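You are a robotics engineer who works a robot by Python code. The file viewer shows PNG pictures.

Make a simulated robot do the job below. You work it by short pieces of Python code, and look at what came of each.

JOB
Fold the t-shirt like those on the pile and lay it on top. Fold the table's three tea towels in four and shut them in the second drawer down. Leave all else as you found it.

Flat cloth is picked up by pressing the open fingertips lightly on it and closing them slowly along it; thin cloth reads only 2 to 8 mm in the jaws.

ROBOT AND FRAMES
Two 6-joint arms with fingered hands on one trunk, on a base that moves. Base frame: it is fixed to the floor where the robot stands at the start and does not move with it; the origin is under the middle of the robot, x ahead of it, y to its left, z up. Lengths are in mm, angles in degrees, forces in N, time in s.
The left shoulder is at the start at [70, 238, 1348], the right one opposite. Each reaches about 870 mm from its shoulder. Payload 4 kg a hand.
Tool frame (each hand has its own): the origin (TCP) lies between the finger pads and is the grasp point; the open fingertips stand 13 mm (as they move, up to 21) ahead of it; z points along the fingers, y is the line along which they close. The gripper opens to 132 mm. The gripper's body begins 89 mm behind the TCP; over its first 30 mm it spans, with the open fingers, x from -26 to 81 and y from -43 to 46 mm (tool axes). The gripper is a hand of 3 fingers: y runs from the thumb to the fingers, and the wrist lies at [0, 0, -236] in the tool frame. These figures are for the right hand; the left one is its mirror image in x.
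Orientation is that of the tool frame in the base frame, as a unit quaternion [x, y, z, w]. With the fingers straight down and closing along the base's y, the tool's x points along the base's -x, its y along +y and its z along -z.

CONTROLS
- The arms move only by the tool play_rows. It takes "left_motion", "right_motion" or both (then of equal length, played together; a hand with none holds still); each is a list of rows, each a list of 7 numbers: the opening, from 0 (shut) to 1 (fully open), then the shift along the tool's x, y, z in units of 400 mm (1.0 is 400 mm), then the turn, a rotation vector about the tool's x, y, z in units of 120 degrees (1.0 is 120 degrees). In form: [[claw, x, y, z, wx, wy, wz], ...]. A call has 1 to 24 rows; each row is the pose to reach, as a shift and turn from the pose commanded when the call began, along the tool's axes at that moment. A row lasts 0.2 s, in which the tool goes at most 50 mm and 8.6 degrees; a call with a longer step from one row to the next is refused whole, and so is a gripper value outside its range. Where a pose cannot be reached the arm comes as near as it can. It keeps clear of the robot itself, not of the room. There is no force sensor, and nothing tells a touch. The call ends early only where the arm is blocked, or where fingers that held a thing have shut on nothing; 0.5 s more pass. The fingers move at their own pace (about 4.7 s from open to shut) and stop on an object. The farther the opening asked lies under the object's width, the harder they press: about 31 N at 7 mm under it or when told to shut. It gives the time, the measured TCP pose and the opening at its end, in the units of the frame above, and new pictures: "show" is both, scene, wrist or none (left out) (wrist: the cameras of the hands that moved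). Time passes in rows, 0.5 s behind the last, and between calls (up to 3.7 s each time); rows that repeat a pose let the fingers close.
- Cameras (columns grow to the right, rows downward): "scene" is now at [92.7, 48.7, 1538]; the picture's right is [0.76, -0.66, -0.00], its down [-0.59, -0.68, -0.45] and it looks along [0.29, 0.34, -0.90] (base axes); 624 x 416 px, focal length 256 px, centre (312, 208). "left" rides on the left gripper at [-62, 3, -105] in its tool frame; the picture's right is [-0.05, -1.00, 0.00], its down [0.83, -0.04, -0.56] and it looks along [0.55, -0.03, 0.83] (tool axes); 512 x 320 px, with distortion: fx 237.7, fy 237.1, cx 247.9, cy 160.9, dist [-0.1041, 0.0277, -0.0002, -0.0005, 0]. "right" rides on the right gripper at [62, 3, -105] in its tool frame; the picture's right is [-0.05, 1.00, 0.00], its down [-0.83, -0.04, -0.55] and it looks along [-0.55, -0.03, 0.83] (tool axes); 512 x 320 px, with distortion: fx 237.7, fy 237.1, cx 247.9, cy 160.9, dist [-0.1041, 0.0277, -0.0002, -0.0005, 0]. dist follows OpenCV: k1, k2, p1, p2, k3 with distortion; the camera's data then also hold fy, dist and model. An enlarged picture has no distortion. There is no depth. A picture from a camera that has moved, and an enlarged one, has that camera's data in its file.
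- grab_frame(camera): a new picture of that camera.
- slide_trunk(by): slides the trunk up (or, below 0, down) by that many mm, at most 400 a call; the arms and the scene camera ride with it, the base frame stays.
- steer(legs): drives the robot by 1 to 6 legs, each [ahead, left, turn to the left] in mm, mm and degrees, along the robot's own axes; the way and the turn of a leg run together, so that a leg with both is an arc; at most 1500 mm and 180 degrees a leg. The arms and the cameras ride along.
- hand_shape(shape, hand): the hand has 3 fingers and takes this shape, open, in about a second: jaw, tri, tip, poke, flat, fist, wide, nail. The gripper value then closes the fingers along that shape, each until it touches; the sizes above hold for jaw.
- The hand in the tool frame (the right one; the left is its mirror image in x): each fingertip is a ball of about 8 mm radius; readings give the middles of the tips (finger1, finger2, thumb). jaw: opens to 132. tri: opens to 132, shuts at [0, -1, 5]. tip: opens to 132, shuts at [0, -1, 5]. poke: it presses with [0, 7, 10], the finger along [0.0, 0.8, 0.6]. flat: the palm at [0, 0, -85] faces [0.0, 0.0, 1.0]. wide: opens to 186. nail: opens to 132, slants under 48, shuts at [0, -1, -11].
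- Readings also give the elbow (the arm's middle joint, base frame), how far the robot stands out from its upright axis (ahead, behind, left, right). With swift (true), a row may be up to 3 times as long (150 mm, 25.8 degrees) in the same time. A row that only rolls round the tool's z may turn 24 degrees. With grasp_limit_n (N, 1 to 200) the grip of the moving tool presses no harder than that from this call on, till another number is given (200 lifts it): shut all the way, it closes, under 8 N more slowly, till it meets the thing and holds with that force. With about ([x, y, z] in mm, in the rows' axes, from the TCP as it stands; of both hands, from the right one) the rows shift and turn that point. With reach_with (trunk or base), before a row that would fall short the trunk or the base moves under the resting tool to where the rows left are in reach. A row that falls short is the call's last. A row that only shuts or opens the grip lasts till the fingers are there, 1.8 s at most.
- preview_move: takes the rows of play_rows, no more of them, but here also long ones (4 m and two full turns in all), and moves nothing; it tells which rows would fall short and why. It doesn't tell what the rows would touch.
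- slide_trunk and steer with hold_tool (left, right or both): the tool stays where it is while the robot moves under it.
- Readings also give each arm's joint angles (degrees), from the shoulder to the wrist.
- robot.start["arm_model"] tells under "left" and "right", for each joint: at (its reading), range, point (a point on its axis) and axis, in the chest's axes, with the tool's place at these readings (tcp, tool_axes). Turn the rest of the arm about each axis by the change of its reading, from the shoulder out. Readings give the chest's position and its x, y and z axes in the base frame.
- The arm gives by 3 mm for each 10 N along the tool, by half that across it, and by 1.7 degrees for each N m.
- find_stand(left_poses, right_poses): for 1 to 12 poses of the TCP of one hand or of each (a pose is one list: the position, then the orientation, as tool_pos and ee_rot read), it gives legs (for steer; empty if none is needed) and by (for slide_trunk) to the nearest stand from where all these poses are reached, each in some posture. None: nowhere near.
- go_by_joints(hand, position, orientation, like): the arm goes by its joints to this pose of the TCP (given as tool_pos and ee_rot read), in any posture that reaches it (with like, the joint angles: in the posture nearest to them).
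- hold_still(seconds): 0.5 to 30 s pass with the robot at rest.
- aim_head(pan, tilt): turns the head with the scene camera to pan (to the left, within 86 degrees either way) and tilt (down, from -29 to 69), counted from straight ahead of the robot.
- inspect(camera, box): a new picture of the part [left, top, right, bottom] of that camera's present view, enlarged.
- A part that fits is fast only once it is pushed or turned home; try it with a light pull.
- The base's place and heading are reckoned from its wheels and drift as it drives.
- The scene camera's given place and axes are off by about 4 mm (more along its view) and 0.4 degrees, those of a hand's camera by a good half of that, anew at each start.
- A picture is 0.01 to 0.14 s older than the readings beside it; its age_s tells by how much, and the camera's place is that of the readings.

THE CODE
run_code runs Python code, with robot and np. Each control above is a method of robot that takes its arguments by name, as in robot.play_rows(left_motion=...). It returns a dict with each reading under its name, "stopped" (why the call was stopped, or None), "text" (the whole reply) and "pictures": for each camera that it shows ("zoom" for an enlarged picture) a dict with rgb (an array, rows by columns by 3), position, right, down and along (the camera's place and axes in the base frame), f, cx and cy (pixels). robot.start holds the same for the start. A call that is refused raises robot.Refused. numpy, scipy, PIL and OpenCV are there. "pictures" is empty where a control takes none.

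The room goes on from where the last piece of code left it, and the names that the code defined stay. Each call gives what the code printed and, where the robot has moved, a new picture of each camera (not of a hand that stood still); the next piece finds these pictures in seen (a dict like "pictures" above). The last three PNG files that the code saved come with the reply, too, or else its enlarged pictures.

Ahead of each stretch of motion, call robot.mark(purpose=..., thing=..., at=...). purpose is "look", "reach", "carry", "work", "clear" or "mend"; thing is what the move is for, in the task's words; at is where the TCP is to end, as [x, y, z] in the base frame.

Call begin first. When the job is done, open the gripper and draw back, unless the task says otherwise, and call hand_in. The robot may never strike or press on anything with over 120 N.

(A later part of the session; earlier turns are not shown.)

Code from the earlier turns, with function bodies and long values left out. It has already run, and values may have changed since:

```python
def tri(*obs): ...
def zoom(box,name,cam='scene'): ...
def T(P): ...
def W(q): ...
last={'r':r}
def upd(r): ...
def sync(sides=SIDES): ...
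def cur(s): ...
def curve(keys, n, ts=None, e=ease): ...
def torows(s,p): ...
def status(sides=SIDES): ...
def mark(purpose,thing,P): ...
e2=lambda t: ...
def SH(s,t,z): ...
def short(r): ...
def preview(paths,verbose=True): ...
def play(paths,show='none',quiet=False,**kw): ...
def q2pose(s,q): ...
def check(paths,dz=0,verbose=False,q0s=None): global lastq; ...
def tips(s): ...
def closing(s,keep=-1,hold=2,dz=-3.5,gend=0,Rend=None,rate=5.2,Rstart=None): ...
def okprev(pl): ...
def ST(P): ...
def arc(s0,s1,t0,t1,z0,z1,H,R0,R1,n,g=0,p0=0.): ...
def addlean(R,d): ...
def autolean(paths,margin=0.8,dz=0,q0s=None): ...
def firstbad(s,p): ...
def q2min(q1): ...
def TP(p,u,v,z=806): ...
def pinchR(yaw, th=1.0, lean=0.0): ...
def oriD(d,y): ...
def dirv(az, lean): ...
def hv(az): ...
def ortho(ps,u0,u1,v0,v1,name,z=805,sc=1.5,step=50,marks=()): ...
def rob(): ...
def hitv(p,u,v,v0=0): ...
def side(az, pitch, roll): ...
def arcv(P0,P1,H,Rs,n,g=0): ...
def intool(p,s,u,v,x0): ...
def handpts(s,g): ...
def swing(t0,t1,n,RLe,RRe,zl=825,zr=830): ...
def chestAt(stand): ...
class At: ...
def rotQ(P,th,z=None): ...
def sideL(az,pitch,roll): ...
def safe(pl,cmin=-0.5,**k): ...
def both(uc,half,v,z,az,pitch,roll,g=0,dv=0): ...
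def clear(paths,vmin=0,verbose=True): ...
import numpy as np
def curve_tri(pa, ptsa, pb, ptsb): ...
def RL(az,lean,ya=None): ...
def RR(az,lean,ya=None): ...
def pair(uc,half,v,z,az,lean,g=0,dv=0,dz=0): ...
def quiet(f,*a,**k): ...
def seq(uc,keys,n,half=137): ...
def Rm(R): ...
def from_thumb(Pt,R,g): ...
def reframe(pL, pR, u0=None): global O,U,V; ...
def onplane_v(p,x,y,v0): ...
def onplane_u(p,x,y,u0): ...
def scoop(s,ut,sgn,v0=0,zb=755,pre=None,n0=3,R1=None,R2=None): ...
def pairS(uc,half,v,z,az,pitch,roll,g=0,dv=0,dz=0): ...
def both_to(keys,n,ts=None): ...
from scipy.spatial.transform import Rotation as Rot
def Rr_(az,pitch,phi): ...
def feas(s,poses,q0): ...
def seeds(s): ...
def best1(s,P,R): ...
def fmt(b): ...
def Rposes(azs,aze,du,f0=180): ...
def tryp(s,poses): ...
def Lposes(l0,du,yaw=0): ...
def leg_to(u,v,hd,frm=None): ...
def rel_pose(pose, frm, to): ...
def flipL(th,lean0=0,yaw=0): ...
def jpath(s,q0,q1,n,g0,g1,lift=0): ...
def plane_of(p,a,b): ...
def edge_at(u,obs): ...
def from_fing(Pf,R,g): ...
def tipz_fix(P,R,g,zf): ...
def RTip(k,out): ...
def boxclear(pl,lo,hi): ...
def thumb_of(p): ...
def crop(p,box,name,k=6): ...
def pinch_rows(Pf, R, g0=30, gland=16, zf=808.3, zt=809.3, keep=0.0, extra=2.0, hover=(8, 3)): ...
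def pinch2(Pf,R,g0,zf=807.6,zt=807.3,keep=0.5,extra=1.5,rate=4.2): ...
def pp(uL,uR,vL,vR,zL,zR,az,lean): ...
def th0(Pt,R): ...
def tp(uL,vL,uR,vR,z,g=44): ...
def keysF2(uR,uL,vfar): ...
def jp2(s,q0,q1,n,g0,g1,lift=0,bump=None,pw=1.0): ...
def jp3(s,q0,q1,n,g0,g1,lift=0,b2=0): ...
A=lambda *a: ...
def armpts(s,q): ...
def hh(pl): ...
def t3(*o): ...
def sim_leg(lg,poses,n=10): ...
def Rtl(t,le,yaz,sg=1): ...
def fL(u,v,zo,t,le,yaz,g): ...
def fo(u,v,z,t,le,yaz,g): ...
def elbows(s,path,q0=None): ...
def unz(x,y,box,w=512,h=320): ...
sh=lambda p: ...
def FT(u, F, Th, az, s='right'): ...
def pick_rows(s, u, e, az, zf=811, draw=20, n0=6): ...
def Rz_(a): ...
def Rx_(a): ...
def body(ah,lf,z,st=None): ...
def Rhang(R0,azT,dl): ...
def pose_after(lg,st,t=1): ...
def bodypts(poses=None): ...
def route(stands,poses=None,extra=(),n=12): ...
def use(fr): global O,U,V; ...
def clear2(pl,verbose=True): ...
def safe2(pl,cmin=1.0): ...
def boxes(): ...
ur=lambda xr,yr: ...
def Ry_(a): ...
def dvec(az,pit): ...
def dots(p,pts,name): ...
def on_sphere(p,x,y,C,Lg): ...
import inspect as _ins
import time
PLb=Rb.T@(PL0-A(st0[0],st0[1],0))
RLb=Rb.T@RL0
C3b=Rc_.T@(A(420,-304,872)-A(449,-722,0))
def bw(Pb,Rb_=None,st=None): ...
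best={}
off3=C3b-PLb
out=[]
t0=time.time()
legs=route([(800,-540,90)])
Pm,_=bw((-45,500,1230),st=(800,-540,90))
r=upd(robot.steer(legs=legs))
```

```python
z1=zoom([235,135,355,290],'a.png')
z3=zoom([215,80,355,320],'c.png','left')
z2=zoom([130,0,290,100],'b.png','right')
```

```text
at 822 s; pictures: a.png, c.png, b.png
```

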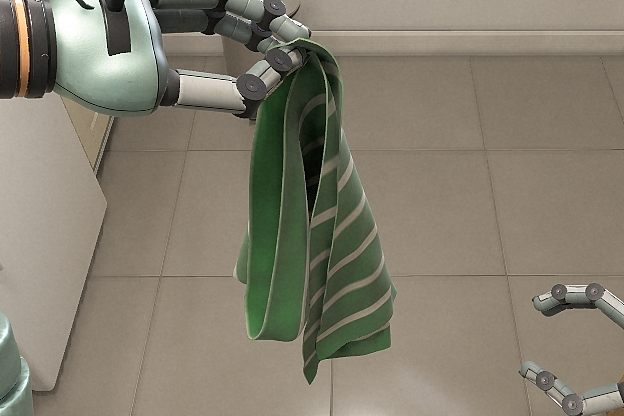

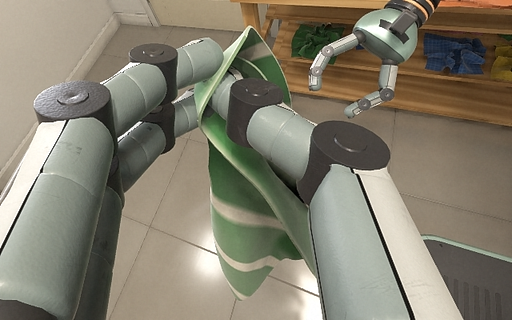

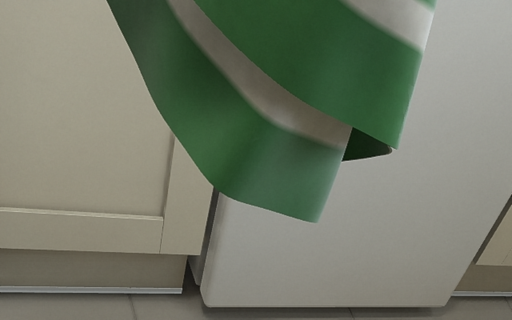

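```python
qL=np.array(last['r']['left_joint angles']); qR=np.array(last['r']['right_joint angles'])
psi=50
PLn,RLn=bw((-70,800,1300),Rz_(psi)@RLb)
Pg=A(-70,800,1300)+Rz_(psi)@off3+40*A(np.cos(np.radians(100)),np.sin(np.radians(100)),0)+A(0,0,24)
Rg=Rr_(122,8,90)
Ppre,Rpre=bw(Pg-125*Rg[:,2]+A(10,0,-8),Rg)
wl,ql=feas('left',[(PLn,RLn,0)],[55,-14,0,76,-4,-66,66]); wr,qr=feas('right',[(Ppre,Rpre,0)],[20,-5,0,70,80,-25,0])
print(wl,ql[0].round(),wr,qr[0].round())
n=16
pl={'left':jp3('left',qL,ql[0],n,0,0),'right':[ (p[0],p[1],p[2]) for p in jp3('right',qR,qr[0],n,48,96)]}
print(check(pl),hh(pl))
st=tuple(rob())
for i in range(1,n,2):
    a=Rz_(st[2]).T@(pl['left'][i][0]-A(st[0],st[1],0)); b=Rz_(st[2]).T@(pl['right'][i][0]-A(st[0],st[1],0)); print(i,a.round(),b.round(),(Rz_(st[2]).T@pl['left'][i][1][:,2]).round(2))
print(clear(pl), okprev(pl))
```

```text
2.8808907449506123 [ 59. -17.   0.  77.  -6. -69.  66.] 1.3885619355636978 [ 11.  -8.   0.  85.  59. -34.  23.]
left n 16 err 0.0@15 body 2.9@15 step 25 4.0 min [ 29. -17.  77.  -6. -98.  52.] max [ 59.   0. 127.  54. -69.  66.]
right n 16 err 0.0@9 body 1.4@15 step 18 3.2 min [-11.  -8.  84.  59. -55. -12.] max [ 11.  27. 100.  92. -34.  23.]
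True 300.6
1 [ -53.  548. 1240.] [181. 489. 900.] [ 0.8  0.5 -0.4]
3 [ -59.  597. 1248.] [172. 519. 902.] [ 0.7  0.6 -0.3]
5 [ -66.  646. 1255.] [160. 550. 907.] [ 0.6  0.7 -0.3]
7 [ -71.  690. 1262.] [144. 580. 915.] [ 0.5  0.8 -0.4]
9 [ -75.  727. 1269.] [125. 610. 926.] [ 0.5  0.8 -0.4]
11 [ -76.  758. 1278.] [104. 636. 941.] [ 0.3  0.8 -0.4]
13 [ -74.  782. 1288.] [ 82. 659. 958.] [ 0.3  0.9 -0.4]
15 [ -70.  800. 1300.] [ 60. 677. 975.] [ 0.2  0.9 -0.4]
clear {'left': (729.9, 0, 2), 'right': (200.2, 0, 13)}
{'left': (729.9, 0, 2), 'right': (200.2, 0, 13)} True
at 822 s; pictures: scene
```

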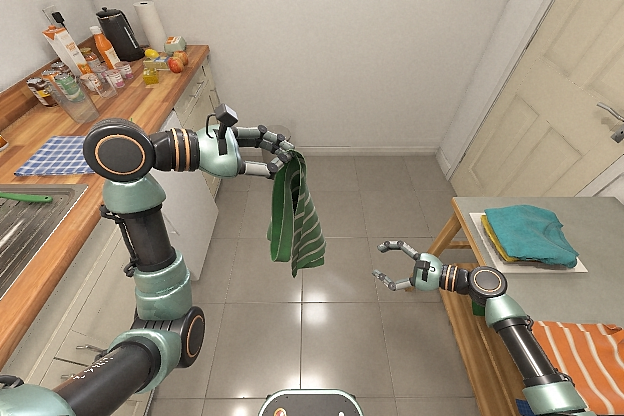

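```python
robot.mark(purpose='mend',thing='green tea towel',at=[float(x) for x in W(Ppre)])
r=play(pl,show='both'); print(r['bad'])
z1=zoom([240,60,400,220],'a.png')
```

```text
left at [   3.  -638.6 1299. ] off [-0.6 -0.6 -1. ] ang 0.1 gap 0.0 tips [[-12.2, 1.4, 4.8], [11.7, 3.6, 6.4], [0.2, -4.0, 4.6]] q [58.6, -17.2, 0.0, 78.2, -6.3, -69.3, 66.4]
right at [ 121.1 -501.9  974.8] off [-0.2  1.2 -0.6] ang 0.3 gap 94.8 tips [[11.9, 56.1, 5.7], [-11.5, 55.7, 6.2], [-0.4, -56.7, 4.1]] q [10.7, -7.8, 0.0, 85.4, 58.2, -34.3, 23.4]
t 826.8 chest z 1311.9
False
at 828 s; pictures: scene, right, left, a.png
```

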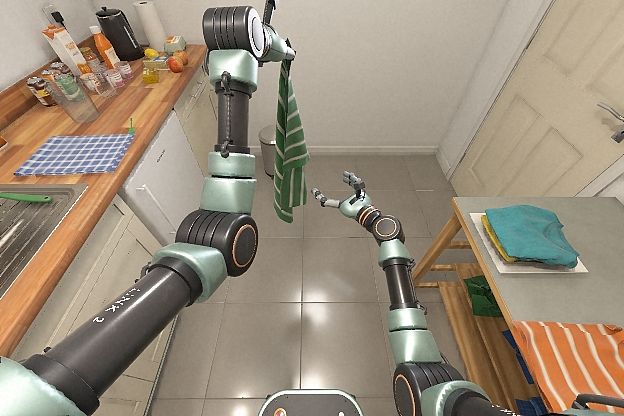

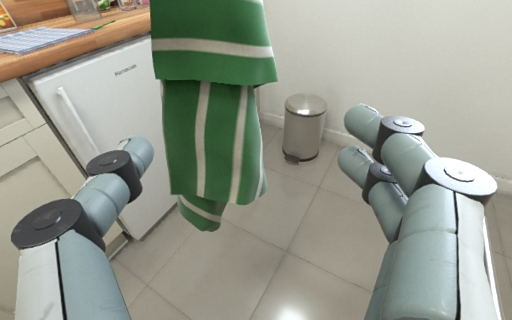

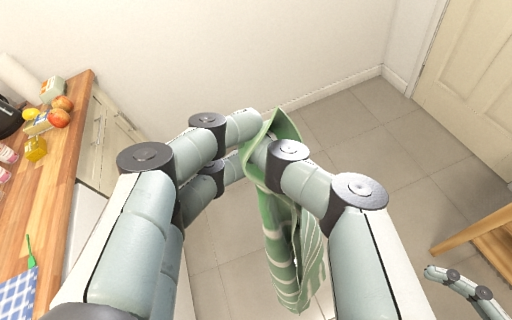

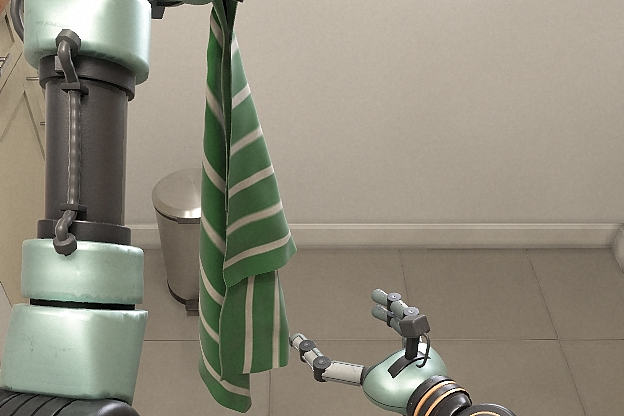

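```python
zs=zoom([265,120,325,230],'a.png')
zr=zoom([120,0,312,120],'b.png','right')
import linecache,re
ks=sorted([k for k in linecache.cache if re.match(r'code\d+$',k)],key=lambda k:int(k[4:]))
print(len(ks),ks[:2],ks[-2:])
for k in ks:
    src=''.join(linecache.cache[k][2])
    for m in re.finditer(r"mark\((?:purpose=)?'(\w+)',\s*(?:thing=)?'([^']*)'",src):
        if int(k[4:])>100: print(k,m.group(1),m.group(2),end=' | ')
```

```text
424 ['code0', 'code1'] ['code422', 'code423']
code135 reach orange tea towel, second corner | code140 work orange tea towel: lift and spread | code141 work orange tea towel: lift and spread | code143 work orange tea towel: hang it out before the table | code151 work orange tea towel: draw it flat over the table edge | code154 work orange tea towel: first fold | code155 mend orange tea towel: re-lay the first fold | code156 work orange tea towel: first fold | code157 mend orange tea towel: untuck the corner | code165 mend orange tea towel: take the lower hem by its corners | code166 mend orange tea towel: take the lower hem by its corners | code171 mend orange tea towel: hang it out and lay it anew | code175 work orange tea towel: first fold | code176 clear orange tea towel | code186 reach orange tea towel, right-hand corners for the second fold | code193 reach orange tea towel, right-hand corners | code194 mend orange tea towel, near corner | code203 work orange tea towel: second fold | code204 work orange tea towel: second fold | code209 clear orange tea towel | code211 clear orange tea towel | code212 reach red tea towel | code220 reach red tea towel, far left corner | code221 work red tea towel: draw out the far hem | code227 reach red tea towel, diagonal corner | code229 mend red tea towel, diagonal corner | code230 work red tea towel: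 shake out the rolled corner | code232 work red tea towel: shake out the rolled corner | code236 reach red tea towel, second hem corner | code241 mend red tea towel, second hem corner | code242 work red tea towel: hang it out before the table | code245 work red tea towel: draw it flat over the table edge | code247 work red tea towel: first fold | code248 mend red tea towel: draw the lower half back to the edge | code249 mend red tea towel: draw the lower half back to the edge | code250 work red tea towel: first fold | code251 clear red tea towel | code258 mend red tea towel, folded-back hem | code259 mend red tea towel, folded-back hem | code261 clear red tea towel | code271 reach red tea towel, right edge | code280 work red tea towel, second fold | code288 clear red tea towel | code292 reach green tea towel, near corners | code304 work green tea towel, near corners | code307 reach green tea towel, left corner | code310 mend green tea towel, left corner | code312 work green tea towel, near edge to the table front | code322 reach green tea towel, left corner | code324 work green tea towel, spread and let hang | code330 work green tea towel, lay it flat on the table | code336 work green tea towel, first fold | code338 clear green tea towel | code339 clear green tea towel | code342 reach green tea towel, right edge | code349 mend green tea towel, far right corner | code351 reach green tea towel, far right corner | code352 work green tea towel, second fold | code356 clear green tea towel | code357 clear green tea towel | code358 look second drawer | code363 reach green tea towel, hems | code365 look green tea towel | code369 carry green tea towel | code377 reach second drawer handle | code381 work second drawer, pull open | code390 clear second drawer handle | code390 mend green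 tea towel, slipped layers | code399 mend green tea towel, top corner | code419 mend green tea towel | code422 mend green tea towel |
at 833 s; pictures: a.png, b.png
```

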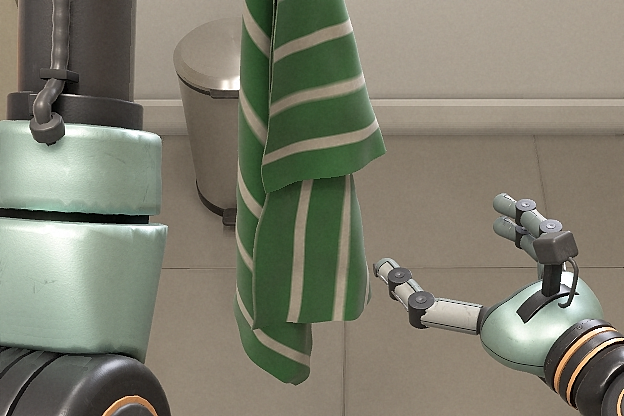

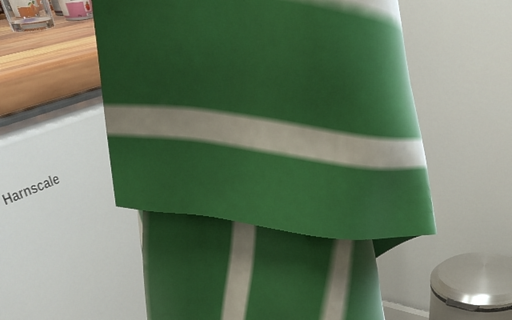

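```python
def tb(P):
    st=tuple(rob()); return Rz_(st[2]).T@(np.array(P)-A(st[0],st[1],0))
zs=zoom([280,140,315,185],'a.png')
zr=zoom([120,0,312,120],'b.png','right')
zr2=zoom([120,60,312,240],'c.png','right')
print(tb(cur('left')[0]),tb(cur('right')[0]))
```

```text
[ -70.1  800.1 1300. ] [ 60.  677.2 975.4]
at 833 s; pictures: a.png, b.png, c.png
```

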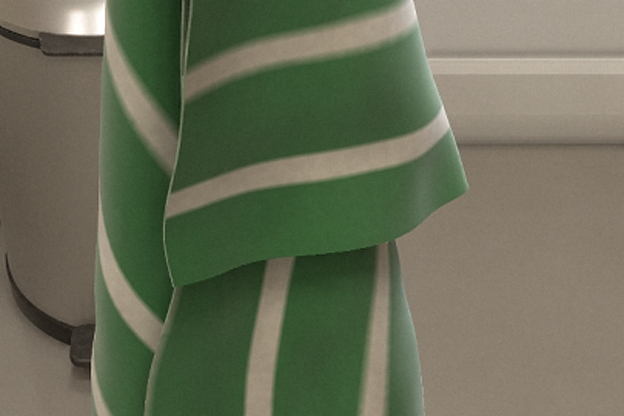

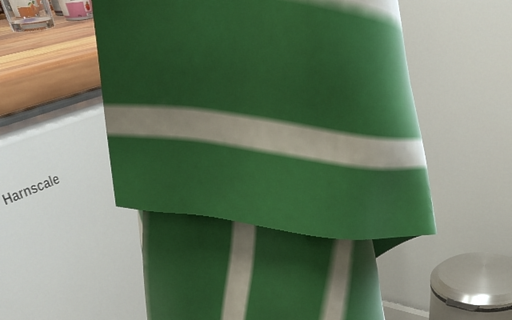

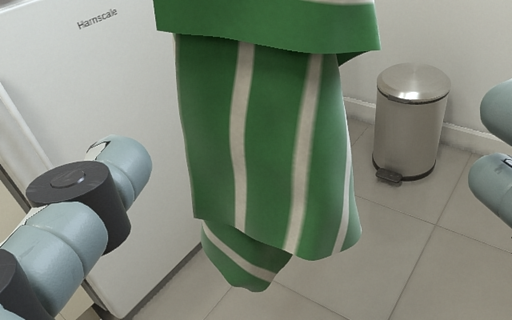

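```python
c3,e=t3((zs,175,287),(zr,116,206)); print('C3',tb(c3).round(1),e,np.linalg.norm(c3-cur('left')[0]))
s1,e=t3((zs,167,206),(zr,106,120)); print('stripe at hem',tb(s1).round(1),e)
# bottom edge of the flap: points in the right camera against the polyline in the scene camera
poly=np.array([(175,287),(200,280),(240,267),(265,260),(300,255),(340,250),(385,243),(410,229),(435,209),(468,189)],float)
dense=np.array([poly[i]*(1-t)+poly[i+1]*t for i in range(len(poly)-1) for t in np.linspace(0,1,20,endpoint=False)])
for px in [(150,211),(200,215),(250,223),(300,232),(350,238),(400,237),(434,234)]:
    b=min(((np.sum(tri((zr,*px),(zs,*d))[1]),tuple(d)) for d in dense))
    print(px,np.round(b[0],1),np.round(b[1]),tb(t3((zr,*px),(zs,*b[1]))[0]).round())
# other corner C2
```

```text
C3 [-94.3 751.6 962.6] [0.4 0.4] 341.7240549759628
stripe at hem [-94.7 759.1 993.2] [0.1 0.1]
(150, 211) 0.1 [200. 280.] [-87. 761. 958.]
(200, 215) 0.1 [250. 264.] [-70. 774. 954.]
(250, 223) 0.1 [306. 254.] [-50. 783. 950.]
(300, 232) 0.1 [362. 246.] [-30. 791. 947.]
(350, 238) 0.2 [406. 231.] [-15. 807. 941.]
(400, 237) 0.2 [442. 205.] [ -1. 830. 934.]
(434, 234) 2.4 [466. 190.] [  9. 844. 931.]
at 833 s; pictures: none, as the robot has not moved
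```

```python
zs2=zoom([265,120,325,230],'a.png')
c2,e=t3((zs2,252,328),(zr2,194,217)); print('C2',tb(c2).round(),e,np.linalg.norm(c2-cur('left')[0]))
polyL=np.array([(268,194),(262,207),(256,228),(253,250),(254,285),(253,328)],float)
dense=np.array([polyL[i]*(1-t)+polyL[i+1]*t for i in range(len(polyL)-1) for t in np.linspace(0,1,20,endpoint=False)])
for px in [(174,36),(175,70),(180,115),(188,160)]:
    b=min(((np.sum(tri((zr2,*px),(zs2,*d))[1]),tuple(d)) for d in dense))
    print(px,np.round(b[0],1),np.round(b[1]),tb(t3((zr2,*px),(zs2,*b[1]))[0]).round())
st=tuple(rob()); Mb=Rz_(st[2]); R0b=Mb.T@cur('left')[1]; qL=np.array(last['r']['left_joint angles'])
def twist_pose(psi,az,pit):
    R1=Rz_(psi)@R0b; z1=R1[:,2]; z2=dvec(az,pit) if False else A(np.cos(np.radians(az))*np.cos(np.radians(pit)),np.sin(np.radians(az))*np.cos(np.radians(pit)),-np.sin(np.radians(pit)))
    # tilt about a horizontal axis that takes z1 to z2
    d=z2-z1; ax=np.cross(A(0,0,1),d); ax/=np.linalg.norm(ax)
    a=z1-ax*(z1@ax); b=z2-ax*(z2@ax); th=np.arctan2(ax@np.cross(a,b),a@b)
    return Rot.from_rotvec(ax*th).as_matrix()@R1,np.degrees(th)
for psi in (70,95,115):
  for az,pit in ((80,35),(80,50),(90,50),(80,62),(95,62)):
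    R1,th=twist_pose(psi,az,pit); o=[]
    for ah,lat,z in ((780,70,1300),(740,70,1280),(740,110,1280),(700,110,1250)):
        P1,Rw=bw((-lat,ah,z),R1); w,qs=feas('left',[(P1,Rw,0)],qL+np.array([0,0,0,0,0,-10,-80]))
        o.append((round(w),qs[0].round()[[0,3,5,6]].tolist() if qs else None))
    print(psi,az,pit,'tilt %.0f'%th,'y',R1[:,1].round(2),'x',R1[:,0].round(2),o)
```

```text
C2 [-123.  750.  787.] [0.7 0.7] 518.5417131651366
(174, 36) 1.4 [268. 194.] [-93. 761. 955.]
(175, 70) 0.2 [260. 213.] [-102.  762.  930.]
(180, 115) 0.2 [254. 244.] [-112.  761.  892.]
(188, 160) 0.6 [254. 280.] [-116.  758.  850.]
70 80 35 tilt -92 y [-0.1 -0.6 -0.8] x [ 1.  -0.2  0. ] [(-38, None), (-49, None), (-53, None), (-62, None)]
70 80 50 tilt -77 y [-0.3 -0.7 -0.6] x [ 0.9 -0.3 -0.1] [(2, [81.0, 52.0, -92.0, 170.0]), (4, [70.0, 70.0, -100.0, 167.0]), (7, [69.0, 73.0, -102.0, 165.0]), (4, [60.0, 87.0, -107.0, 163.0])]
70 90 50 tilt -70 y [-0.4 -0.7 -0.6] x [ 0.9 -0.3 -0.3] [(4, [82.0, 49.0, -92.0, 168.0]), (1, [71.0, 68.0, -100.0, 164.0]), (5, [70.0, 72.0, -102.0, 162.0]), (0, [60.0, 86.0, -106.0, 158.0])]
70 80 62 tilt -69 y [-0.5 -0.7 -0.4] x [ 0.9 -0.5 -0.2] [(-14, None), (6, [82.0, 49.0, -104.0, 161.0]), (9, [80.0, 54.0, -106.0, 158.0]), (1, [69.0, 73.0, -114.0, 156.0])]
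70 95 62 tilt -61 y [-0.6 -0.7 -0.4] x [ 0.8 -0.5 -0.3] [(-18, None), (4, [84.0, 46.0, -103.0, 158.0]), (7, [81.0, 51.0, -106.0, 155.0]), (2, [70.0, 71.0, -113.0, 151.0])]
95 80 35 tilt -106 y [ 0.3 -0.6 -0.8] x [0.9 0.1 0.3] [(4, [66.0, 73.0, -84.0, -159.0]), (-2, [58.0, 86.0, -89.0, -162.0]), (4, [57.0, 89.0, -92.0, -163.0]), (-1, [48.0, 101.0, -94.0, -166.0])]
95 80 50 tilt -91 y [ 0.1 -0.8 -0.6] x [ 1.  -0.   0.1] [(6, [81.0, 52.0, -92.0, -166.0]), (3, [70.0, 70.0, -100.0, -169.0]), (1, [69.0, 73.0, -102.0, -171.0]), (-14, None)]
95 90 50 tilt -86 y [ 0.  -0.8 -0.6] x [1. 0. 0.] [(4, [82.0, 49.0, -92.0, -166.0]), (1, [71.0, 68.0, -100.0, -170.0]), (0, [70.0, 72.0, -102.0, -172.0]), (-23, None)]
95 80 62 tilt -80 y [-0.1 -0.9 -0.5] x [ 1.  -0.1  0. ] [(-15, None), (-16, None), (-26, None), (-32, None)]
95 95 62 tilt -74 y [-0.1 -0.9 -0.5] x [ 1.  -0.1 -0.1] [(-18, None), (-17, None), (-29, None), (-39, None)]
115 80 35 tilt -114 y [ 0.5 -0.6 -0.7] x [0.9 0.2 0.5] [(4, [66.0, 73.0, -84.0, -145.0]), (-2, [58.0, 86.0, -89.0, -148.0]), (4, [57.0, 89.0, -92.0, -149.0]), (-1, [48.0, 101.0, -94.0, -153.0])]
115 80 50 tilt -98 y [ 0.3 -0.8 -0.6] x [0.9 0.2 0.3] [(7, [81.0, 52.0, -92.0, -150.0]), (4, [70.0, 70.0, -100.0, -153.0]), (9, [69.0, 73.0, -102.0, -155.0]), (4, [60.0, 87.0, -107.0, -157.0])]
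115 90 50 tilt -95 y [ 0.3 -0.7 -0.6] x [0.9 0.3 0.2] [(4, [82.0, 49.0, -92.0, -149.0]), (1, [71.0, 68.0, -100.0, -152.0]), (5, [70.0, 72.0, -102.0, -155.0]), (0, [60.0, 86.0, -106.0, -159.0])]
115 80 62 tilt -87 y [ 0.2 -0.9 -0.4] x [1.  0.1 0.2] [(-14, None), (6, [82.0, 49.0, -104.0, -156.0]), (9, [80.0, 54.0, -106.0, -159.0]), (1, [69.0, 73.0, -114.0, -161.0])]
115 95 62 tilt -82 y [ 0.2 -0.9 -0.5] x [1.  0.2 0.1] [(-18, None), (4, [84.0, 46.0, -103.0, -155.0]), (7, [81.0, 51.0, -106.0, -159.0]), (2, [70.0, 71.0, -113.0, -162.0])]
at 833 s; pictures: a.png
```

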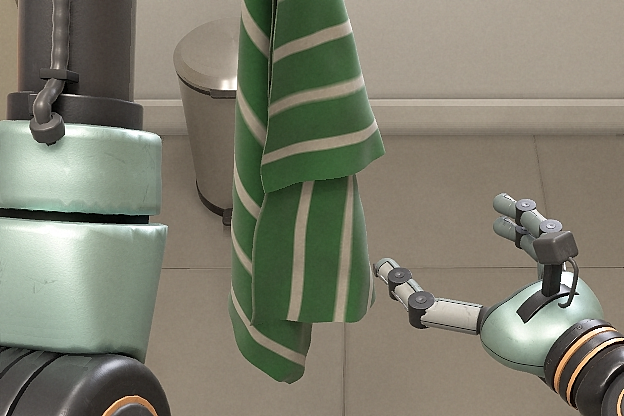

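```python
robot.mark(purpose='look',thing='room above the table',at=[float(x) for x in W(cur('left')[0])])
r=upd(robot.aim_head(pan=-80,tilt=12))
print({k:v for k,v in robot.start.items() if 'trunk' in k})
```

```text
{'trunk travel left (down, up)': [-793.0, 147.0]}
at 835 s; pictures: scene
```

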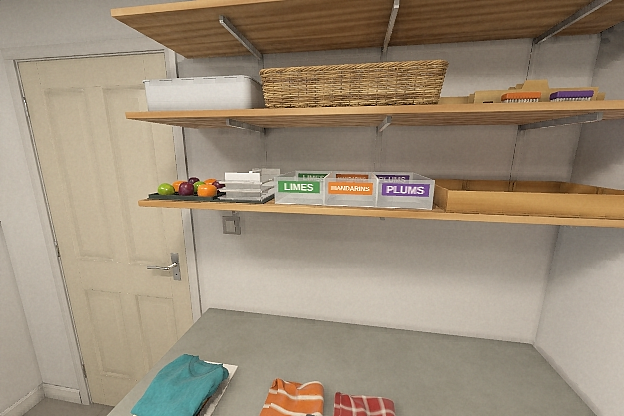

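```python
ps=seen['scene']; print('cam',T(ps['position']))
print('table back corners',TP(ps,210,308,802),TP(ps,532,343,802))
za=zoom([120,0,420,240],'a.png'); zb=zoom([400,0,624,240],'b.png')
for nm,px in (('mid shelf/wall',(300,127)),('mid shelf/wall',(480,124)),('top shelf/wall',(300,50)),('top shelf/wall',(480,41)),('low bracket',(382,221))):
    print(nm,onplane_v(ps,*px,625).round())
for v_ in (250,300,350):
    print(v_,[onplane_v(ps,*px,v_).round() for px in ((138,205),(125,117),(111,15),(600,225),(600,108))])
```

```text
cam [ 725.  -448.9 1578.3]
table back corners [-29.5 590.3 802. ] [1434.4  657.4  802. ]
mid shelf/wall [ 443.  625. 1684.]
mid shelf/wall [1115.  625. 1683.]
top shelf/wall [ 445.  625. 1973.]
top shelf/wall [1081.  625. 1955.]
low bracket [ 795.  625. 1302.]
250 [array([ -20.,  250., 1407.]), array([ -22.,  250., 1687.]), array([ -20.,  250., 1967.]), array([1257.,  250., 1418.]), array([1207.,  250., 1675.])]
300 [array([ -73.,  300., 1395.]), array([ -75.,  300., 1695.]), array([ -73.,  300., 1994.]), array([1295.,  300., 1406.]), array([1241.,  300., 1682.])]
350 [array([-126.,  350., 1383.]), array([-128.,  350., 1702.]), array([-126.,  350., 2022.]), array([1334.,  350., 1395.]), array([1276.,  350., 1689.])]
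at 835 s; pictures: a.png, b.png
```

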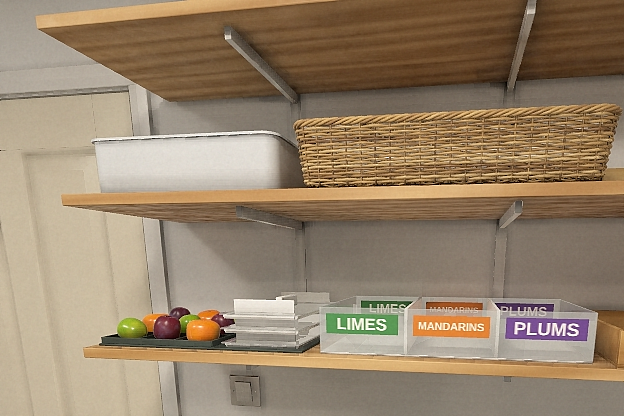

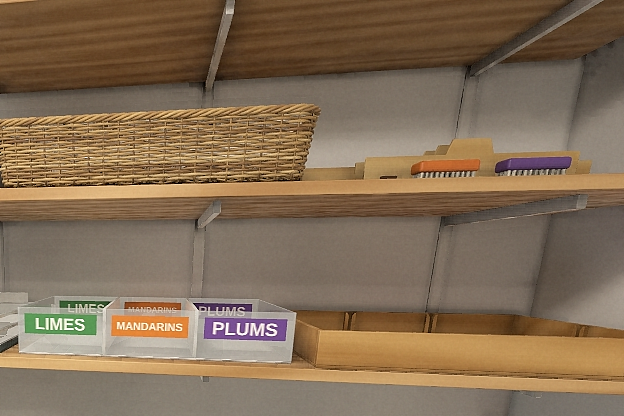

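```python
def cross_tri(pA,pts,pB,poly):
    poly=np.array(poly,float)
    dense=np.array([poly[i]*(1-t)+poly[i+1]*t for i in range(len(poly)-1) for t in np.linspace(0,1,25,endpoint=False)]+[poly[-1]])
    out=[]
    for px in pts:
        b=min(((np.sum(tri((pA,*px),(pB,*d))[1]),tuple(d)) for d in dense))
        out.append((t3((pA,*px),(pB,*b[1]))[0],round(b[0],1)))
    return out
for pts,poly in [([(245,46),(239,100),(240,224)],[(308,170),(306,182),(300,240),(294,321)]),([(316,58),(308,130),(291,250)],[(347,165),(347,177),(345,240),(339,320)])]:
    print([(tb(p).round().tolist(),e) for p,e in cross_tri(zr2,pts,zs2,poly)])
qR=np.array(last['r']['right_joint angles'])
out=[]
for ah in (640,720,780):
  for z in (1450,1550,1650):
    for dpsi in (0,-15):
      gotL=None
      for lat in range(-60,200,20):
        P1,R1=bw((-lat,ah,z),Rz_(dpsi)@R0b)
        w,qs=feas('left',[(P1,R1,0)],[85,-15,0,70,0,-90,66])
        if qs and w>2: gotL=(ah,lat,z,dpsi,round(w,1),qs[0].round().tolist()); break
      if not gotL: continue
      Pb=A(-lat,ah,z)+Rz_(dpsi)@A(-5,-33,-320)
      o=[]
      for az,pit in ((125,-45),(145,-45),(160,-45),(145,-60)):
        P1,R1=bw(Pb+35*A(-0.57,0.82,0),Rr_(az+dpsi*0,pit,0))
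        b=(-99,None)
        for q0 in ([30,-8,0,80,90,-40,60],[30,-8,0,80,-60,40,20],[30,-8,0,80,140,-40,20]):
            w2,qs=feas('right',[(P1,R1,0)],q0)
            if qs and w2>b[0]: b=(round(w2),qs[0].round().astype(int).tolist())
        o.append((az,pit,b))
      print(gotL,Pb.round()); print('     ',o)
```

```text
[([-62.0, 790.0, 943.0], np.float64(0.2)), ([-68.0, 780.0, 906.0], np.float64(0.5)), ([-83.0, 765.0, 781.0], np.float64(1.5))]
[([-27.0, 820.0, 929.0], np.float64(0.1)), ([-29.0, 807.0, 876.0], np.float64(0.3)), ([-37.0, 778.0, 763.0], np.float64(5.2))]
(640, 120, 1450, 0, np.float64(5.1), [69.0, -17.0, 0.0, 107.0, -6.0, -108.0, 65.0]) [-125.  607. 1130.]
      [(125, -45, (-99, None)), (145, -45, (-99, None)), (160, -45, (-99, None)), (145, -60, (-99, None))]
(640, 60, 1450, -15, np.float64(5.3), [69.0, -17.0, 0.0, 103.0, 9.0, -106.0, 64.0]) [ -73.  609. 1130.]
      [(125, -45, (-99, None)), (145, -45, (-7, [32, -20, 0, 42, 134, -70, -138])), (160, -45, (-3, [50, -16, 0, 11, 134, -87, -135])), (145, -60, (-99, None))]
(640, 80, 1550, 0, np.float64(3.3), [87.0, -19.0, 0.0, 90.0, -7.0, -109.0, 71.0]) [ -85.  607. 1230.]
      [(125, -45, (-99, None)), (145, -45, (-99, None)), (160, -45, (-6, [35, -20, 0, 55, 122, -67, -112])), (145, -60, (-99, None))]
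(640, 20, 1550, -15, np.float64(3.6), [88.0, -18.0, 0.0, 85.0, 8.0, -105.0, 69.0]) [ -33.  609. 1230.]
      [(125, -45, (-99, None)), (145, -45, (-9, [25, -20, 0, 71, 122, -57, -117])), (160, -45, (-2, [33, -15, 0, 60, 125, -68, -107])), (145, -60, (-6, [35, -20, 0, 48, 143, -73, -136]))]
(640, 40, 1650, 0, np.float64(3.9), [108.0, -18.0, 0.0, 63.0, -3.0, -103.0, 78.0]) [ -45.  607. 1330.]
      [(125, -45, (-99, None)), (145, -45, (-99, None)), (160, -45, (-5, [36, -19, 0, 73, 115, -58, -93])), (145, -60, (-99, None))]
(640, -40, 1650, -15, np.float64(2.2), [111.0, -20.0, 0.0, 55.0, 10.0, -95.0, 75.0]) [  27.  609. 1330.]
      [(125, -45, (-99, None)), (145, -45, (-3, [28, -15, 0, 88, 114, -47, -95])), (160, -45, (4, [35, -10, 0, 77, 121, -59, -89])), (145, -60, (-4, [32, -18, 0, 73, 137, -57, -119]))]
(720, 80, 1450, 0, np.float64(4.0), [73.0, -18.0, 0.0, 88.0, -7.0, -93.0, 68.0]) [ -85.  687. 1130.]
      [(125, -45, (-99, None)), (145, -45, (-99, None)), (160, -45, (-99, None)), (145, -60, (-99, None))]
(720, 20, 1450, -15, np.float64(4.4), [75.0, -18.0, 0.0, 82.0, 7.0, -90.0, 63.0]) [ -33.  689. 1130.]
      [(125, -45, (-99, None)), (145, -45, (-99, None)), (160, -45, (-99, None)), (145, -60, (-99, None))]
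(720, 40, 1550, 0, np.float64(3.0), [92.0, -19.0, 0.0, 67.0, -6.0, -92.0, 74.0]) [ -45.  687. 1230.]
      [(125, -45, (-8, [37, -22, 0, 51, 142, -49, -151])), (145, -45, (1, [47, -16, 0, 37, 137, -63, -131])), (160, -45, (-99, None)), (145, -60, (-99, None))]
(720, -20, 1550, -15, np.float64(3.5), [95.0, -18.0, 0.0, 61.0, 8.0, -87.0, 69.0]) [   7.  689. 1230.]
      [(125, -45, (-4, [34, -17, 0, 58, 141, -48, -144])), (145, -45, (5, [44, -11, 0, 43, 136, -63, -125])), (160, -45, (-99, None)), (145, -60, (-99, None))]
(720, 0, 1650, 0, np.float64(3.3), [124.0, -18.0, 0.0, 20.0, 1.0, -75.0, 81.0]) [  -5.  687. 1330.]
      [(125, -45, (-7, [36, -22, 0, 71, 127, -35, -130])), (145, -45, (2, [44, -14, 0, 60, 126, -50, -111])), (160, -45, (8, [54, -11, 0, 44, 130, -65, -105])), (145, -60, (3, [55, -16, 0, 34, 150, -69, -134]))]
(720, 0, 1650, -15, np.float64(4.3), [122.0, -13.0, 0.0, 22.0, 18.0, -75.0, 67.0]) [ -13.  689. 1330.]
      [(125, -45, (-8, [37, -22, 0, 69, 128, -35, -132])), (145, -45, (2, [45, -15, 0, 59, 127, -50, -112])), (160, -45, (8, [55, -11, 0, 41, 130, -65, -106])), (145, -60, (3, [57, -17, 0, 29, 151, -70, -136]))]
(780, 40, 1450, 0, np.float64(3.1), [80.0, -19.0, 0.0, 67.0, -8.0, -80.0, 72.0]) [ -45.  747. 1130.]
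      [(125, -45, (-99, None)), (145, -45, (-99, None)), (160, -45, (-99, None)), (145, -60, (-99, None))]
(780, -20, 1450, -15, np.float64(3.7), [83.0, -18.0, 0.0, 60.0, 7.0, -76.0, 64.0]) [   7.  749. 1130.]
      [(125, -45, (-99, None)), (145, -45, (-99, None)), (160, -45, (-99, None)), (145, -60, (-99, None))]
(780, 0, 1550, 0, np.float64(2.9), [104.0, -19.0, 0.0, 38.0, -5.0, -74.0, 79.0]) [  -5.  747. 1230.]
      [(125, -45, (-3, [61, -15, 0, 11, 157, -65, -159])), (145, -45, (-99, None)), (160, -45, (-99, None)), (145, -60, (-99, None))]
(780, -40, 1550, -15, np.float64(5.1), [108.0, -17.0, 0.0, 28.0, 13.0, -67.0, 67.0]) [  27.  749. 1230.]
      [(125, -45, (6, [54, -13, 0, 24, 153, -60, -153])), (145, -45, (-99, None)), (160, -45, (-99, None)), (145, -60, (-99, None))]
at 835 s; pictures: none, as the robot has not moved
```

```python
def hvec(az): return A(np.cos(np.radians(az)),np.sin(np.radians(az)),0)
for ah,lat,z,dpsi in ((760,-20,1560,-10),(750,-40,1560,-15),(740,-40,1590,-15),(730,-20,1600,-10),(770,-40,1540,-15),(720,-50,1600,-20)):
    P1,R1=bw((-lat,ah,z),Rz_(dpsi)@R0b); w,qs=feas('left',[(P1,R1,0)],[100,-15,0,45,5,-75,70])
    C=A(-lat,ah,z)+Rz_(dpsi)@A(-24,-48,-338); G=C+28*hvec(42+dpsi)+A(0,0,24)
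    print((ah,lat,z,dpsi),round(w,1),qs[0].round() if qs else None,G.round())
    for az in (120,130,140):
        o=[]
        for pit in (-28,-38):
            ps_=[bw(G+d*hvec(az),Rr_(az,pit,0))+(0,) for d in (-75,0,25)]
            w2,qs2=feas('right',ps_,[35,-8,0,60,130,-40,-130]); o.append((pit,round(w2,1),[q.round().astype(int).tolist() for q in qs2[::2]]))
        print('    ',az,o)
```

```text
(760, -20, 1560, -10) 4.1 [103. -18.   0.  43.   6. -77.  72.] [  12.  732. 1246.]
     120 [(-28, np.float64(-6.8), [[17, -16, 0, 99, 85, -30, -87], [33, -18, 0, 73, 105, -26, -111]]), (-38, np.float64(-6.4), [[18, -16, 0, 91, 117, -33, -118], [37, -17, 0, 61, 136, -36, -141]])]
     130 [(-28, np.float64(0.8), [[21, -7, 0, 94, 96, -36, -85], [36, -13, 0, 69, 105, -35, -103]]), (-38, np.float64(1.3), [[23, -9, 0, 85, 120, -40, -109], [40, -14, 0, 57, 131, -43, -128]])]
     140 [(-28, np.float64(5.9), [[27, -1, 0, 85, 106, -45, -85], [41, -10, 0, 63, 109, -45, -100]]), (-38, np.float64(6.0), [[29, -3, 0, 77, 124, -49, -104], [44, -11, 0, 50, 129, -52, -120]])]
(750, -40, 1560, -15) 3.8 [103. -18.   0.  43.  10. -77.  69.] [  29.  723. 1246.]
     120 [(-28, np.float64(-4.2), [[15, -13, 0, 102, 85, -30, -84], [31, -16, 0, 77, 102, -26, -106]]), (-38, np.float64(-4.1), [[16, -13, 0, 94, 117, -32, -115], [34, -15, 0, 66, 133, -35, -136]])]
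     130 [(-28, np.float64(2.0), [[20, -5, 0, 97, 97, -36, -83], [34, -12, 0, 73, 104, -35, -99]]), (-38, np.float64(2.2), [[21, -6, 0, 88, 121, -39, -107], [37, -12, 0, 62, 129, -42, -124]])]
     140 [(-28, np.float64(6.9), [[26, 2, 0, 88, 108, -45, -84], [38, -8, 0, 67, 108, -45, -96]]), (-38, np.float64(6.7), [[27, -1, 0, 80, 125, -49, -102], [41, -9, 0, 55, 127, -51, -116]])]
(740, -40, 1590, -15) 4.5 [109. -18.   0.  37.  12. -76.  70.] [  29.  713. 1276.]
     120 [(-28, np.float64(-5.6), [[16, -15, 0, 107, 75, -31, -73], [31, -17, 0, 83, 89, -25, -93]]), (-38, np.float64(-5.5), [[16, -15, 0, 99, 107, -31, -105], [33, -17, 0, 73, 125, -31, -128]])]
     130 [(-28, np.float64(1.0), [[20, -5, 0, 102, 89, -36, -73], [34, -13, 0, 79, 95, -34, -89]]), (-38, np.float64(1.0), [[21, -7, 0, 94, 114, -37, -99], [36, -13, 0, 70, 122, -38, -116]])]
     140 [(-28, np.float64(6.1), [[26, 2, 0, 93, 103, -44, -76], [38, -9, 0, 73, 101, -43, -88]]), (-38, np.float64(5.5), [[26, -1, 0, 86, 121, -45, -95], [39, -10, 0, 64, 122, -47, -109]])]
(730, -20, 1600, -10) 4.1 [108. -18.   0.  42.   7. -81.  73.] [  12.  702. 1286.]
     120 [(-28, np.float64(-10.7), [[14, -20, 0, 110, 69, -33, -72], [29, -21, 0, 86, 82, -26, -89]]), (-38, np.float64(-10.0), [[15, -19, 0, 102, 100, -31, -102], [31, -20, 0, 76, 119, -30, -125]])]
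     130 [(-28, np.float64(-2.6), [[19, -9, 0, 105, 82, -37, -70], [32, -16, 0, 83, 89, -34, -86]]), (-38, np.float64(-2.5), [[20, -11, 0, 97, 107, -37, -95], [34, -16, 0, 73, 117, -37, -114]])]
     140 [(-28, np.float64(2.9), [[25, -1, 0, 97, 97, -43, -72], [36, -12, 0, 77, 96, -43, -85]]), (-38, np.float64(2.4), [[25, -4, 0, 90, 116, -44, -92], [38, -13, 0, 68, 118, -45, -106]])]
(770, -40, 1540, -15) 4.2 [102. -18.   0.  40.  11. -73.  68.] [  29.  743. 1226.]
     120 [(-28, np.float64(-2.5), [[17, -12, 0, 96, 95, -29, -94], [34, -14, 0, 69, 114, -27, -118]]), (-38, np.float64(-2.5), [[19, -12, 0, 86, 125, -34, -123], [38, -14, 0, 55, 141, -39, -144]])]
     130 [(-28, np.float64(4.1), [[22, -4, 0, 90, 104, -37, -91], [37, -11, 0, 64, 113, -37, -109]]), (-38, np.float64(4.5), [[24, -6, 0, 80, 127, -42, -114], [42, -11, 0, 50, 136, -47, -132]])]
     140 [(-28, np.float64(8.8), [[28, 1, 0, 80, 113, -47, -90], [42, -7, 0, 56, 115, -47, -105]]), (-38, np.float64(9.1), [[30, -1, 0, 71, 129, -52, -108], [47, -8, 0, 41, 133, -56, -124]])]
(720, -50, 1600, -20) 4.9 [109. -17.   0.  39.  17. -79.  67.] [  37.  694. 1286.]
     120 [(-28, np.float64(-6.9), [[13, -15, 0, 113, 70, -32, -68], [28, -18, 0, 90, 81, -27, -84]]), (-38, np.float64(-6.0), [[14, -15, 0, 105, 102, -30, -99], [29, -17, 0, 81, 117, -30, -120]])]
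     130 [(-28, np.float64(0.1), [[18, -4, 0, 107, 86, -36, -68], [31, -13, 0, 86, 89, -35, -82]]), (-38, np.float64(-0.1), [[18, -6, 0, 100, 110, -36, -94], [32, -13, 0, 77, 116, -37, -109]])]
     140 [(-28, np.float64(5.5), [[24, 3, 0, 99, 101, -43, -71], [35, -8, 0, 81, 97, -43, -82]]), (-38, np.float64(4.4), [[24, 0, 0, 92, 119, -44, -91], [36, -10, 0, 72, 118, -46, -103]])]
at 835 s; pictures: none, as the robot has not moved
```

```python
qL=np.array(last['r']['left_joint angles']); qR=np.array(last['r']['right_joint angles'])
ah,lat,z,dpsi=770,-40,1540,-15
PL1,RL1=bw((-lat,ah,z),Rz_(dpsi)@R0b); ql=feas('left',[(PL1,RL1,0)],[100,-15,0,45,5,-75,70])[1][0]
C=A(-lat,ah,z)+Rz_(dpsi)@A(-24,-48,-338); G=C+28*hvec(42+dpsi)+A(0,0,24)
Ppre,Rpre=bw(G-90*hvec(132)+A(0,0,-12),Rr_(132,-35,0)); w,qs=feas('right',[(Ppre,Rpre,0)],[22,-4,0,85,115,-40,-100]); print(w,qs[0].round())
n=15
pl={'left':jp3('left',qL,ql,n,0,0),'right':jp3('right',qR,qs[0],n,96,76)}
cloth=np.array([(-94,752,962),(-70,774,954),(-30,791,947),(-1,830,934),(9,844,931),(-60,790,1100),(-20,820,1080),(-123,750,787),(-83,765,781),(-37,778,763),(-10,800,760),(-29,807,876),(-68,780,906)],float)-A(-70,800,1300)
ds=[]
for i,(a,b) in enumerate(zip(pl['left'],pl['right'])):
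    X=a[0]+cloth@(Rz_(rob()[2]+dpsi*(i+1)/n)).T
    hp=handpts('right',b[2]); Y=b[0]+hp[:,:3]@b[1].T
    ds.append(round((np.linalg.norm(X[:,None]-Y[None],axis=2)-hp[:,3][None]).min()))
print(ds,hh(pl),[ (Mb.T@a[1][:,2]).round(2).tolist() for a in pl['left'][::4]])
if check(pl) and okprev(pl) and min(ds)>10:
    robot.mark(purpose='mend',thing='green tea towel, second hem corner',at=[float(x) for x in W(Ppre)])
    r=upd(robot.aim_head(pan=0,tilt=50))
    r=play(pl,show='both')
```

```text
7.354927710257984 [  22.   -3.    0.   83.  123.  -42. -107.]
[135, 131, 125, 117, 111, 106, 103, 101, 94, 88, 81, 73, 65, 56, 46] 277.3 [[0.21, 0.9, -0.37], [0.28, 0.89, -0.37], [0.35, 0.86, -0.37], [0.4, 0.84, -0.37]]
left n 15 err 0.0@0 body 3.1@0 step 20 1.2 min [ 61. -18.  40.  -5. -73.  66.] max [102. -17.  76.  11. -69.  68.]
right n 15 err 0.0@11 body 1.8@0 step 18 7.3 min [  11.   -8.   83.   62.  -42. -107.] max [ 22.  -3.  85. 123. -35.  16.]
left at [  28.  -526.5 1539.6] off [-1.3  0.3 -0.4] ang 0.3 gap 0.0 tips [[-12.2, 1.4, 4.8], [11.7, 3.6, 6.4], [0.2, -4.0, 4.6]] q [102.4, -17.8, 0.0, 38.8, 10.8, -72.6, 68.0]
right at [ 121.6 -473.9 1213.4] off [-0.  -0.3 -0.6] ang 0.2 gap 77.6 tips [[12.0, 45.9, 4.1], [-13.0, 46.1, 6.2], [0.2, -47.2, 4.5]] q [21.6, -2.6, 0.0, 83.9, 123.0, -42.2, -107.0]
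t 841.1 chest z 1311.9
at 842 s; pictures: scene, right, left
```

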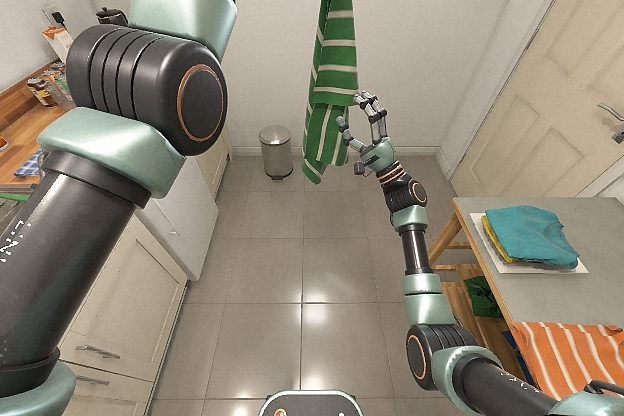

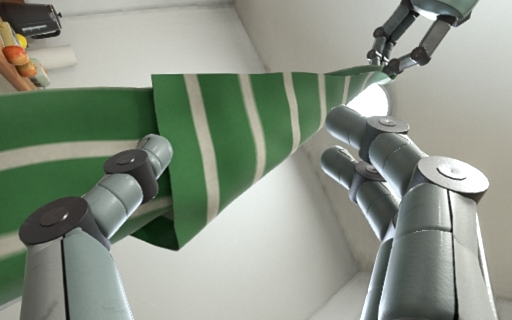

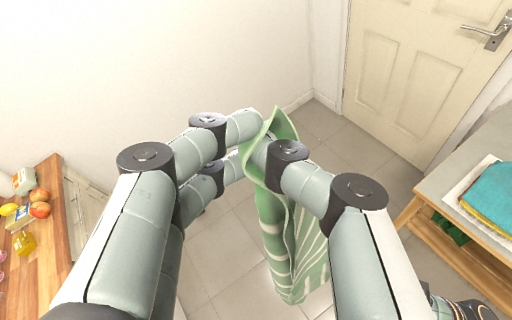

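```python
zs=zoom([295,70,385,140],'a.png')
zr=zoom([90,50,290,260],'b.png','right')
zl=zoom([240,160,350,320],'c.png','left')
```

```text
at 843 s; pictures: a.png, b.png, c.png
```

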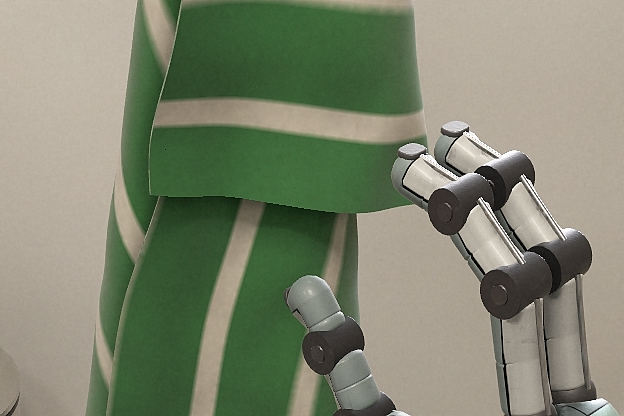

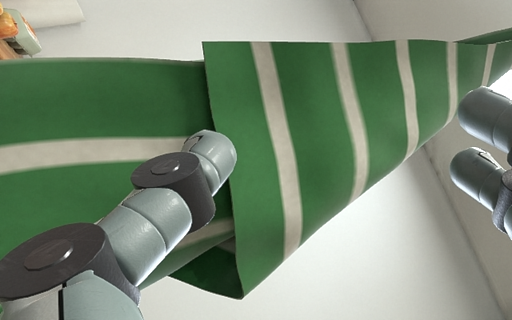

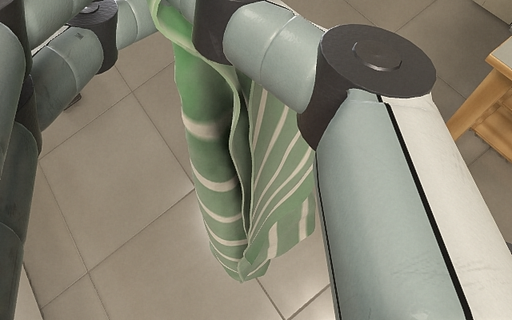

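```python
c3,e=t3((zs,150,194),(zr,202,42)); print('C3',tb(c3).round(1),e)
edge=cross_tri(zr,[(205,70),(210,100),(214,128),(232,200),(236,240),(243,297)],zs,[(150,194),(200,196),(250,199),(300,207),(350,213),(380,211),(410,205),(432,200)])
print([(tb(p).round().tolist(),float(e)) for p,e in edge])
inn=cross_tri(zr,[(200,62),(150,60),(80,58),(10,60)],zs,[(165,185),(160,197),(150,228),(135,272),(122,320),(113,370),(111,416)])
print('long edge',[(tb(p).round().tolist(),float(e)) for p,e in inn])
st1=cross_tri(zr,[(180,148),(120,149),(60,152),(5,159)],zs,[(257,190),(252,203),(236,250),(220,310),(210,370),(205,416)])
print('stripe',[(tb(p).round().tolist(),float(e)) for p,e in st1])
print('thumb',tb(thumb_of(cur('right'))).round(),'TCP',tb(cur('right')[0]).round())
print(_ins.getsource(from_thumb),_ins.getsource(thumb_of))
```

```text
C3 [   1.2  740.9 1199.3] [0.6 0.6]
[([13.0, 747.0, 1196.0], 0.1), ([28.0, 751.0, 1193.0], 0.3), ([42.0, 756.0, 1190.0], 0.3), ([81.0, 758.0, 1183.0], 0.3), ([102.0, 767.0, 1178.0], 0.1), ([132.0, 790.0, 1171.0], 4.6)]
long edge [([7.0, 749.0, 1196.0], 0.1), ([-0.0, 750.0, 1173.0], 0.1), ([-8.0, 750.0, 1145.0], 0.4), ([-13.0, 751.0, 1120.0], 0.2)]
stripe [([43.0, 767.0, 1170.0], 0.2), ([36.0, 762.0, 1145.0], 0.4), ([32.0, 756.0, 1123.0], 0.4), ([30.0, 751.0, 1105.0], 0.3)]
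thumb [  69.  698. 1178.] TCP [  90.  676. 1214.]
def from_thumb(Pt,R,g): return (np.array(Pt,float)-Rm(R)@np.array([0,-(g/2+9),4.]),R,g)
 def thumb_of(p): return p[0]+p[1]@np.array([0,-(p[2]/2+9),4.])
at 843 s; pictures: none, as the robot has not moved
```

```python
def bth(Pt,az,pit,g,phi=0):
    P,R=bw(Pt,Rr_(az,pit,phi)); return from_thumb(P,R,g)
ks=[cur('right'),bth((40,738,1170),131,-35,76),bth((21,770,1172),130,-36,76),bth((17,778,1180),130,-37,76)]
pl={'right':curve(ks,8)}
if check(pl) and okprev(pl):
    robot.mark(purpose='mend',thing='green tea towel, second hem corner',at=[float(x) for x in W(pl['right'][-1][0])])
    r=play(pl,show='none')
    zs=zoom([285,70,365,135],'a.png')
    zr=zoom([90,70,330,260],'b.png','right')
```

```text
right n 8 err 0.0@6 body 5.8@4 step 16 0.7 min [  23.   -9.   55.  124.  -46. -127.] max [  39.   -3.   81.  134.  -43. -109.]
right at [  45.  -528.7 1214.9] off [-0.6  0.2 -0.2] ang 0.2 gap 77.6 tips [[12.0, 45.9, 4.1], [-13.0, 46.1, 6.2], [0.2, -47.2, 4.5]] q [38.4, -8.4, 0.0, 55.5, 133.5, -46.4, -126.9]
t 845.1 chest z 1311.9
at 847 s; pictures: scene, right, a.png, b.png
```

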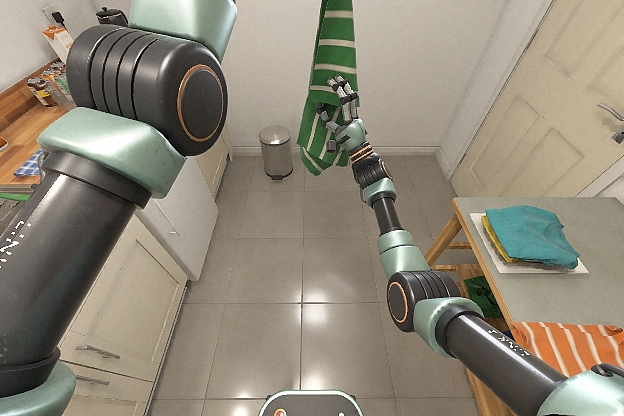

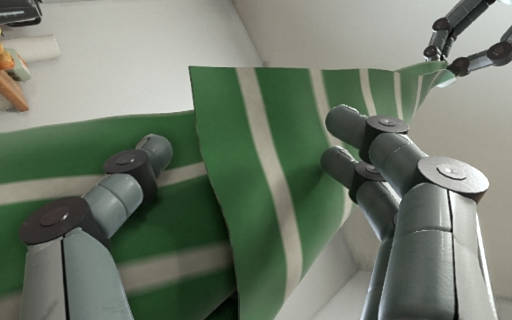

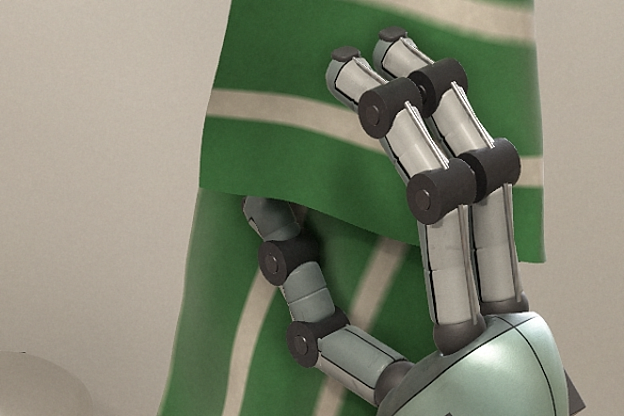

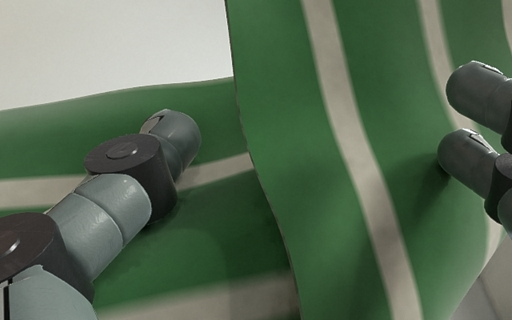

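```python
pr=seen['right']
c3,e=t3((zs,199,187),(pr,188.5,66)); print('C3',tb(c3).round(1),e)
edge=cross_tri(pr,[(192,90),(196,125),(204,160),(216,195),(229,235)],zs,[(199,187),(240,195),(280,201),(320,212),(360,229),(400,241),(450,252),(545,262)])
print([(tb(p).round().tolist(),float(e)) for p,e in edge])
s1,e=t3((zs,209,102),(pr,245,67)); print('stripe at hem',tb(s1).round(1),e)
print('thumb',tb(thumb_of(cur('right'))).round(),'TCP',tb(cur('right')[0]).round())
```

```text
C3 [ -11.6  751.8 1203.1] [0.5 0.5]
[([1.0, 752.0, 1200.0], 0.2), ([17.0, 756.0, 1195.0], 0.1), ([35.0, 755.0, 1191.0], 0.1), ([51.0, 748.0, 1187.0], 0.2), ([68.0, 745.0, 1184.0], 0.3)]
stripe at hem [  -6.5  753.8 1235.3] [1.4 1.4]
thumb [  17.  778. 1180.] TCP [  37.  754. 1215.]
at 847 s; pictures: none, as the robot has not moved
```

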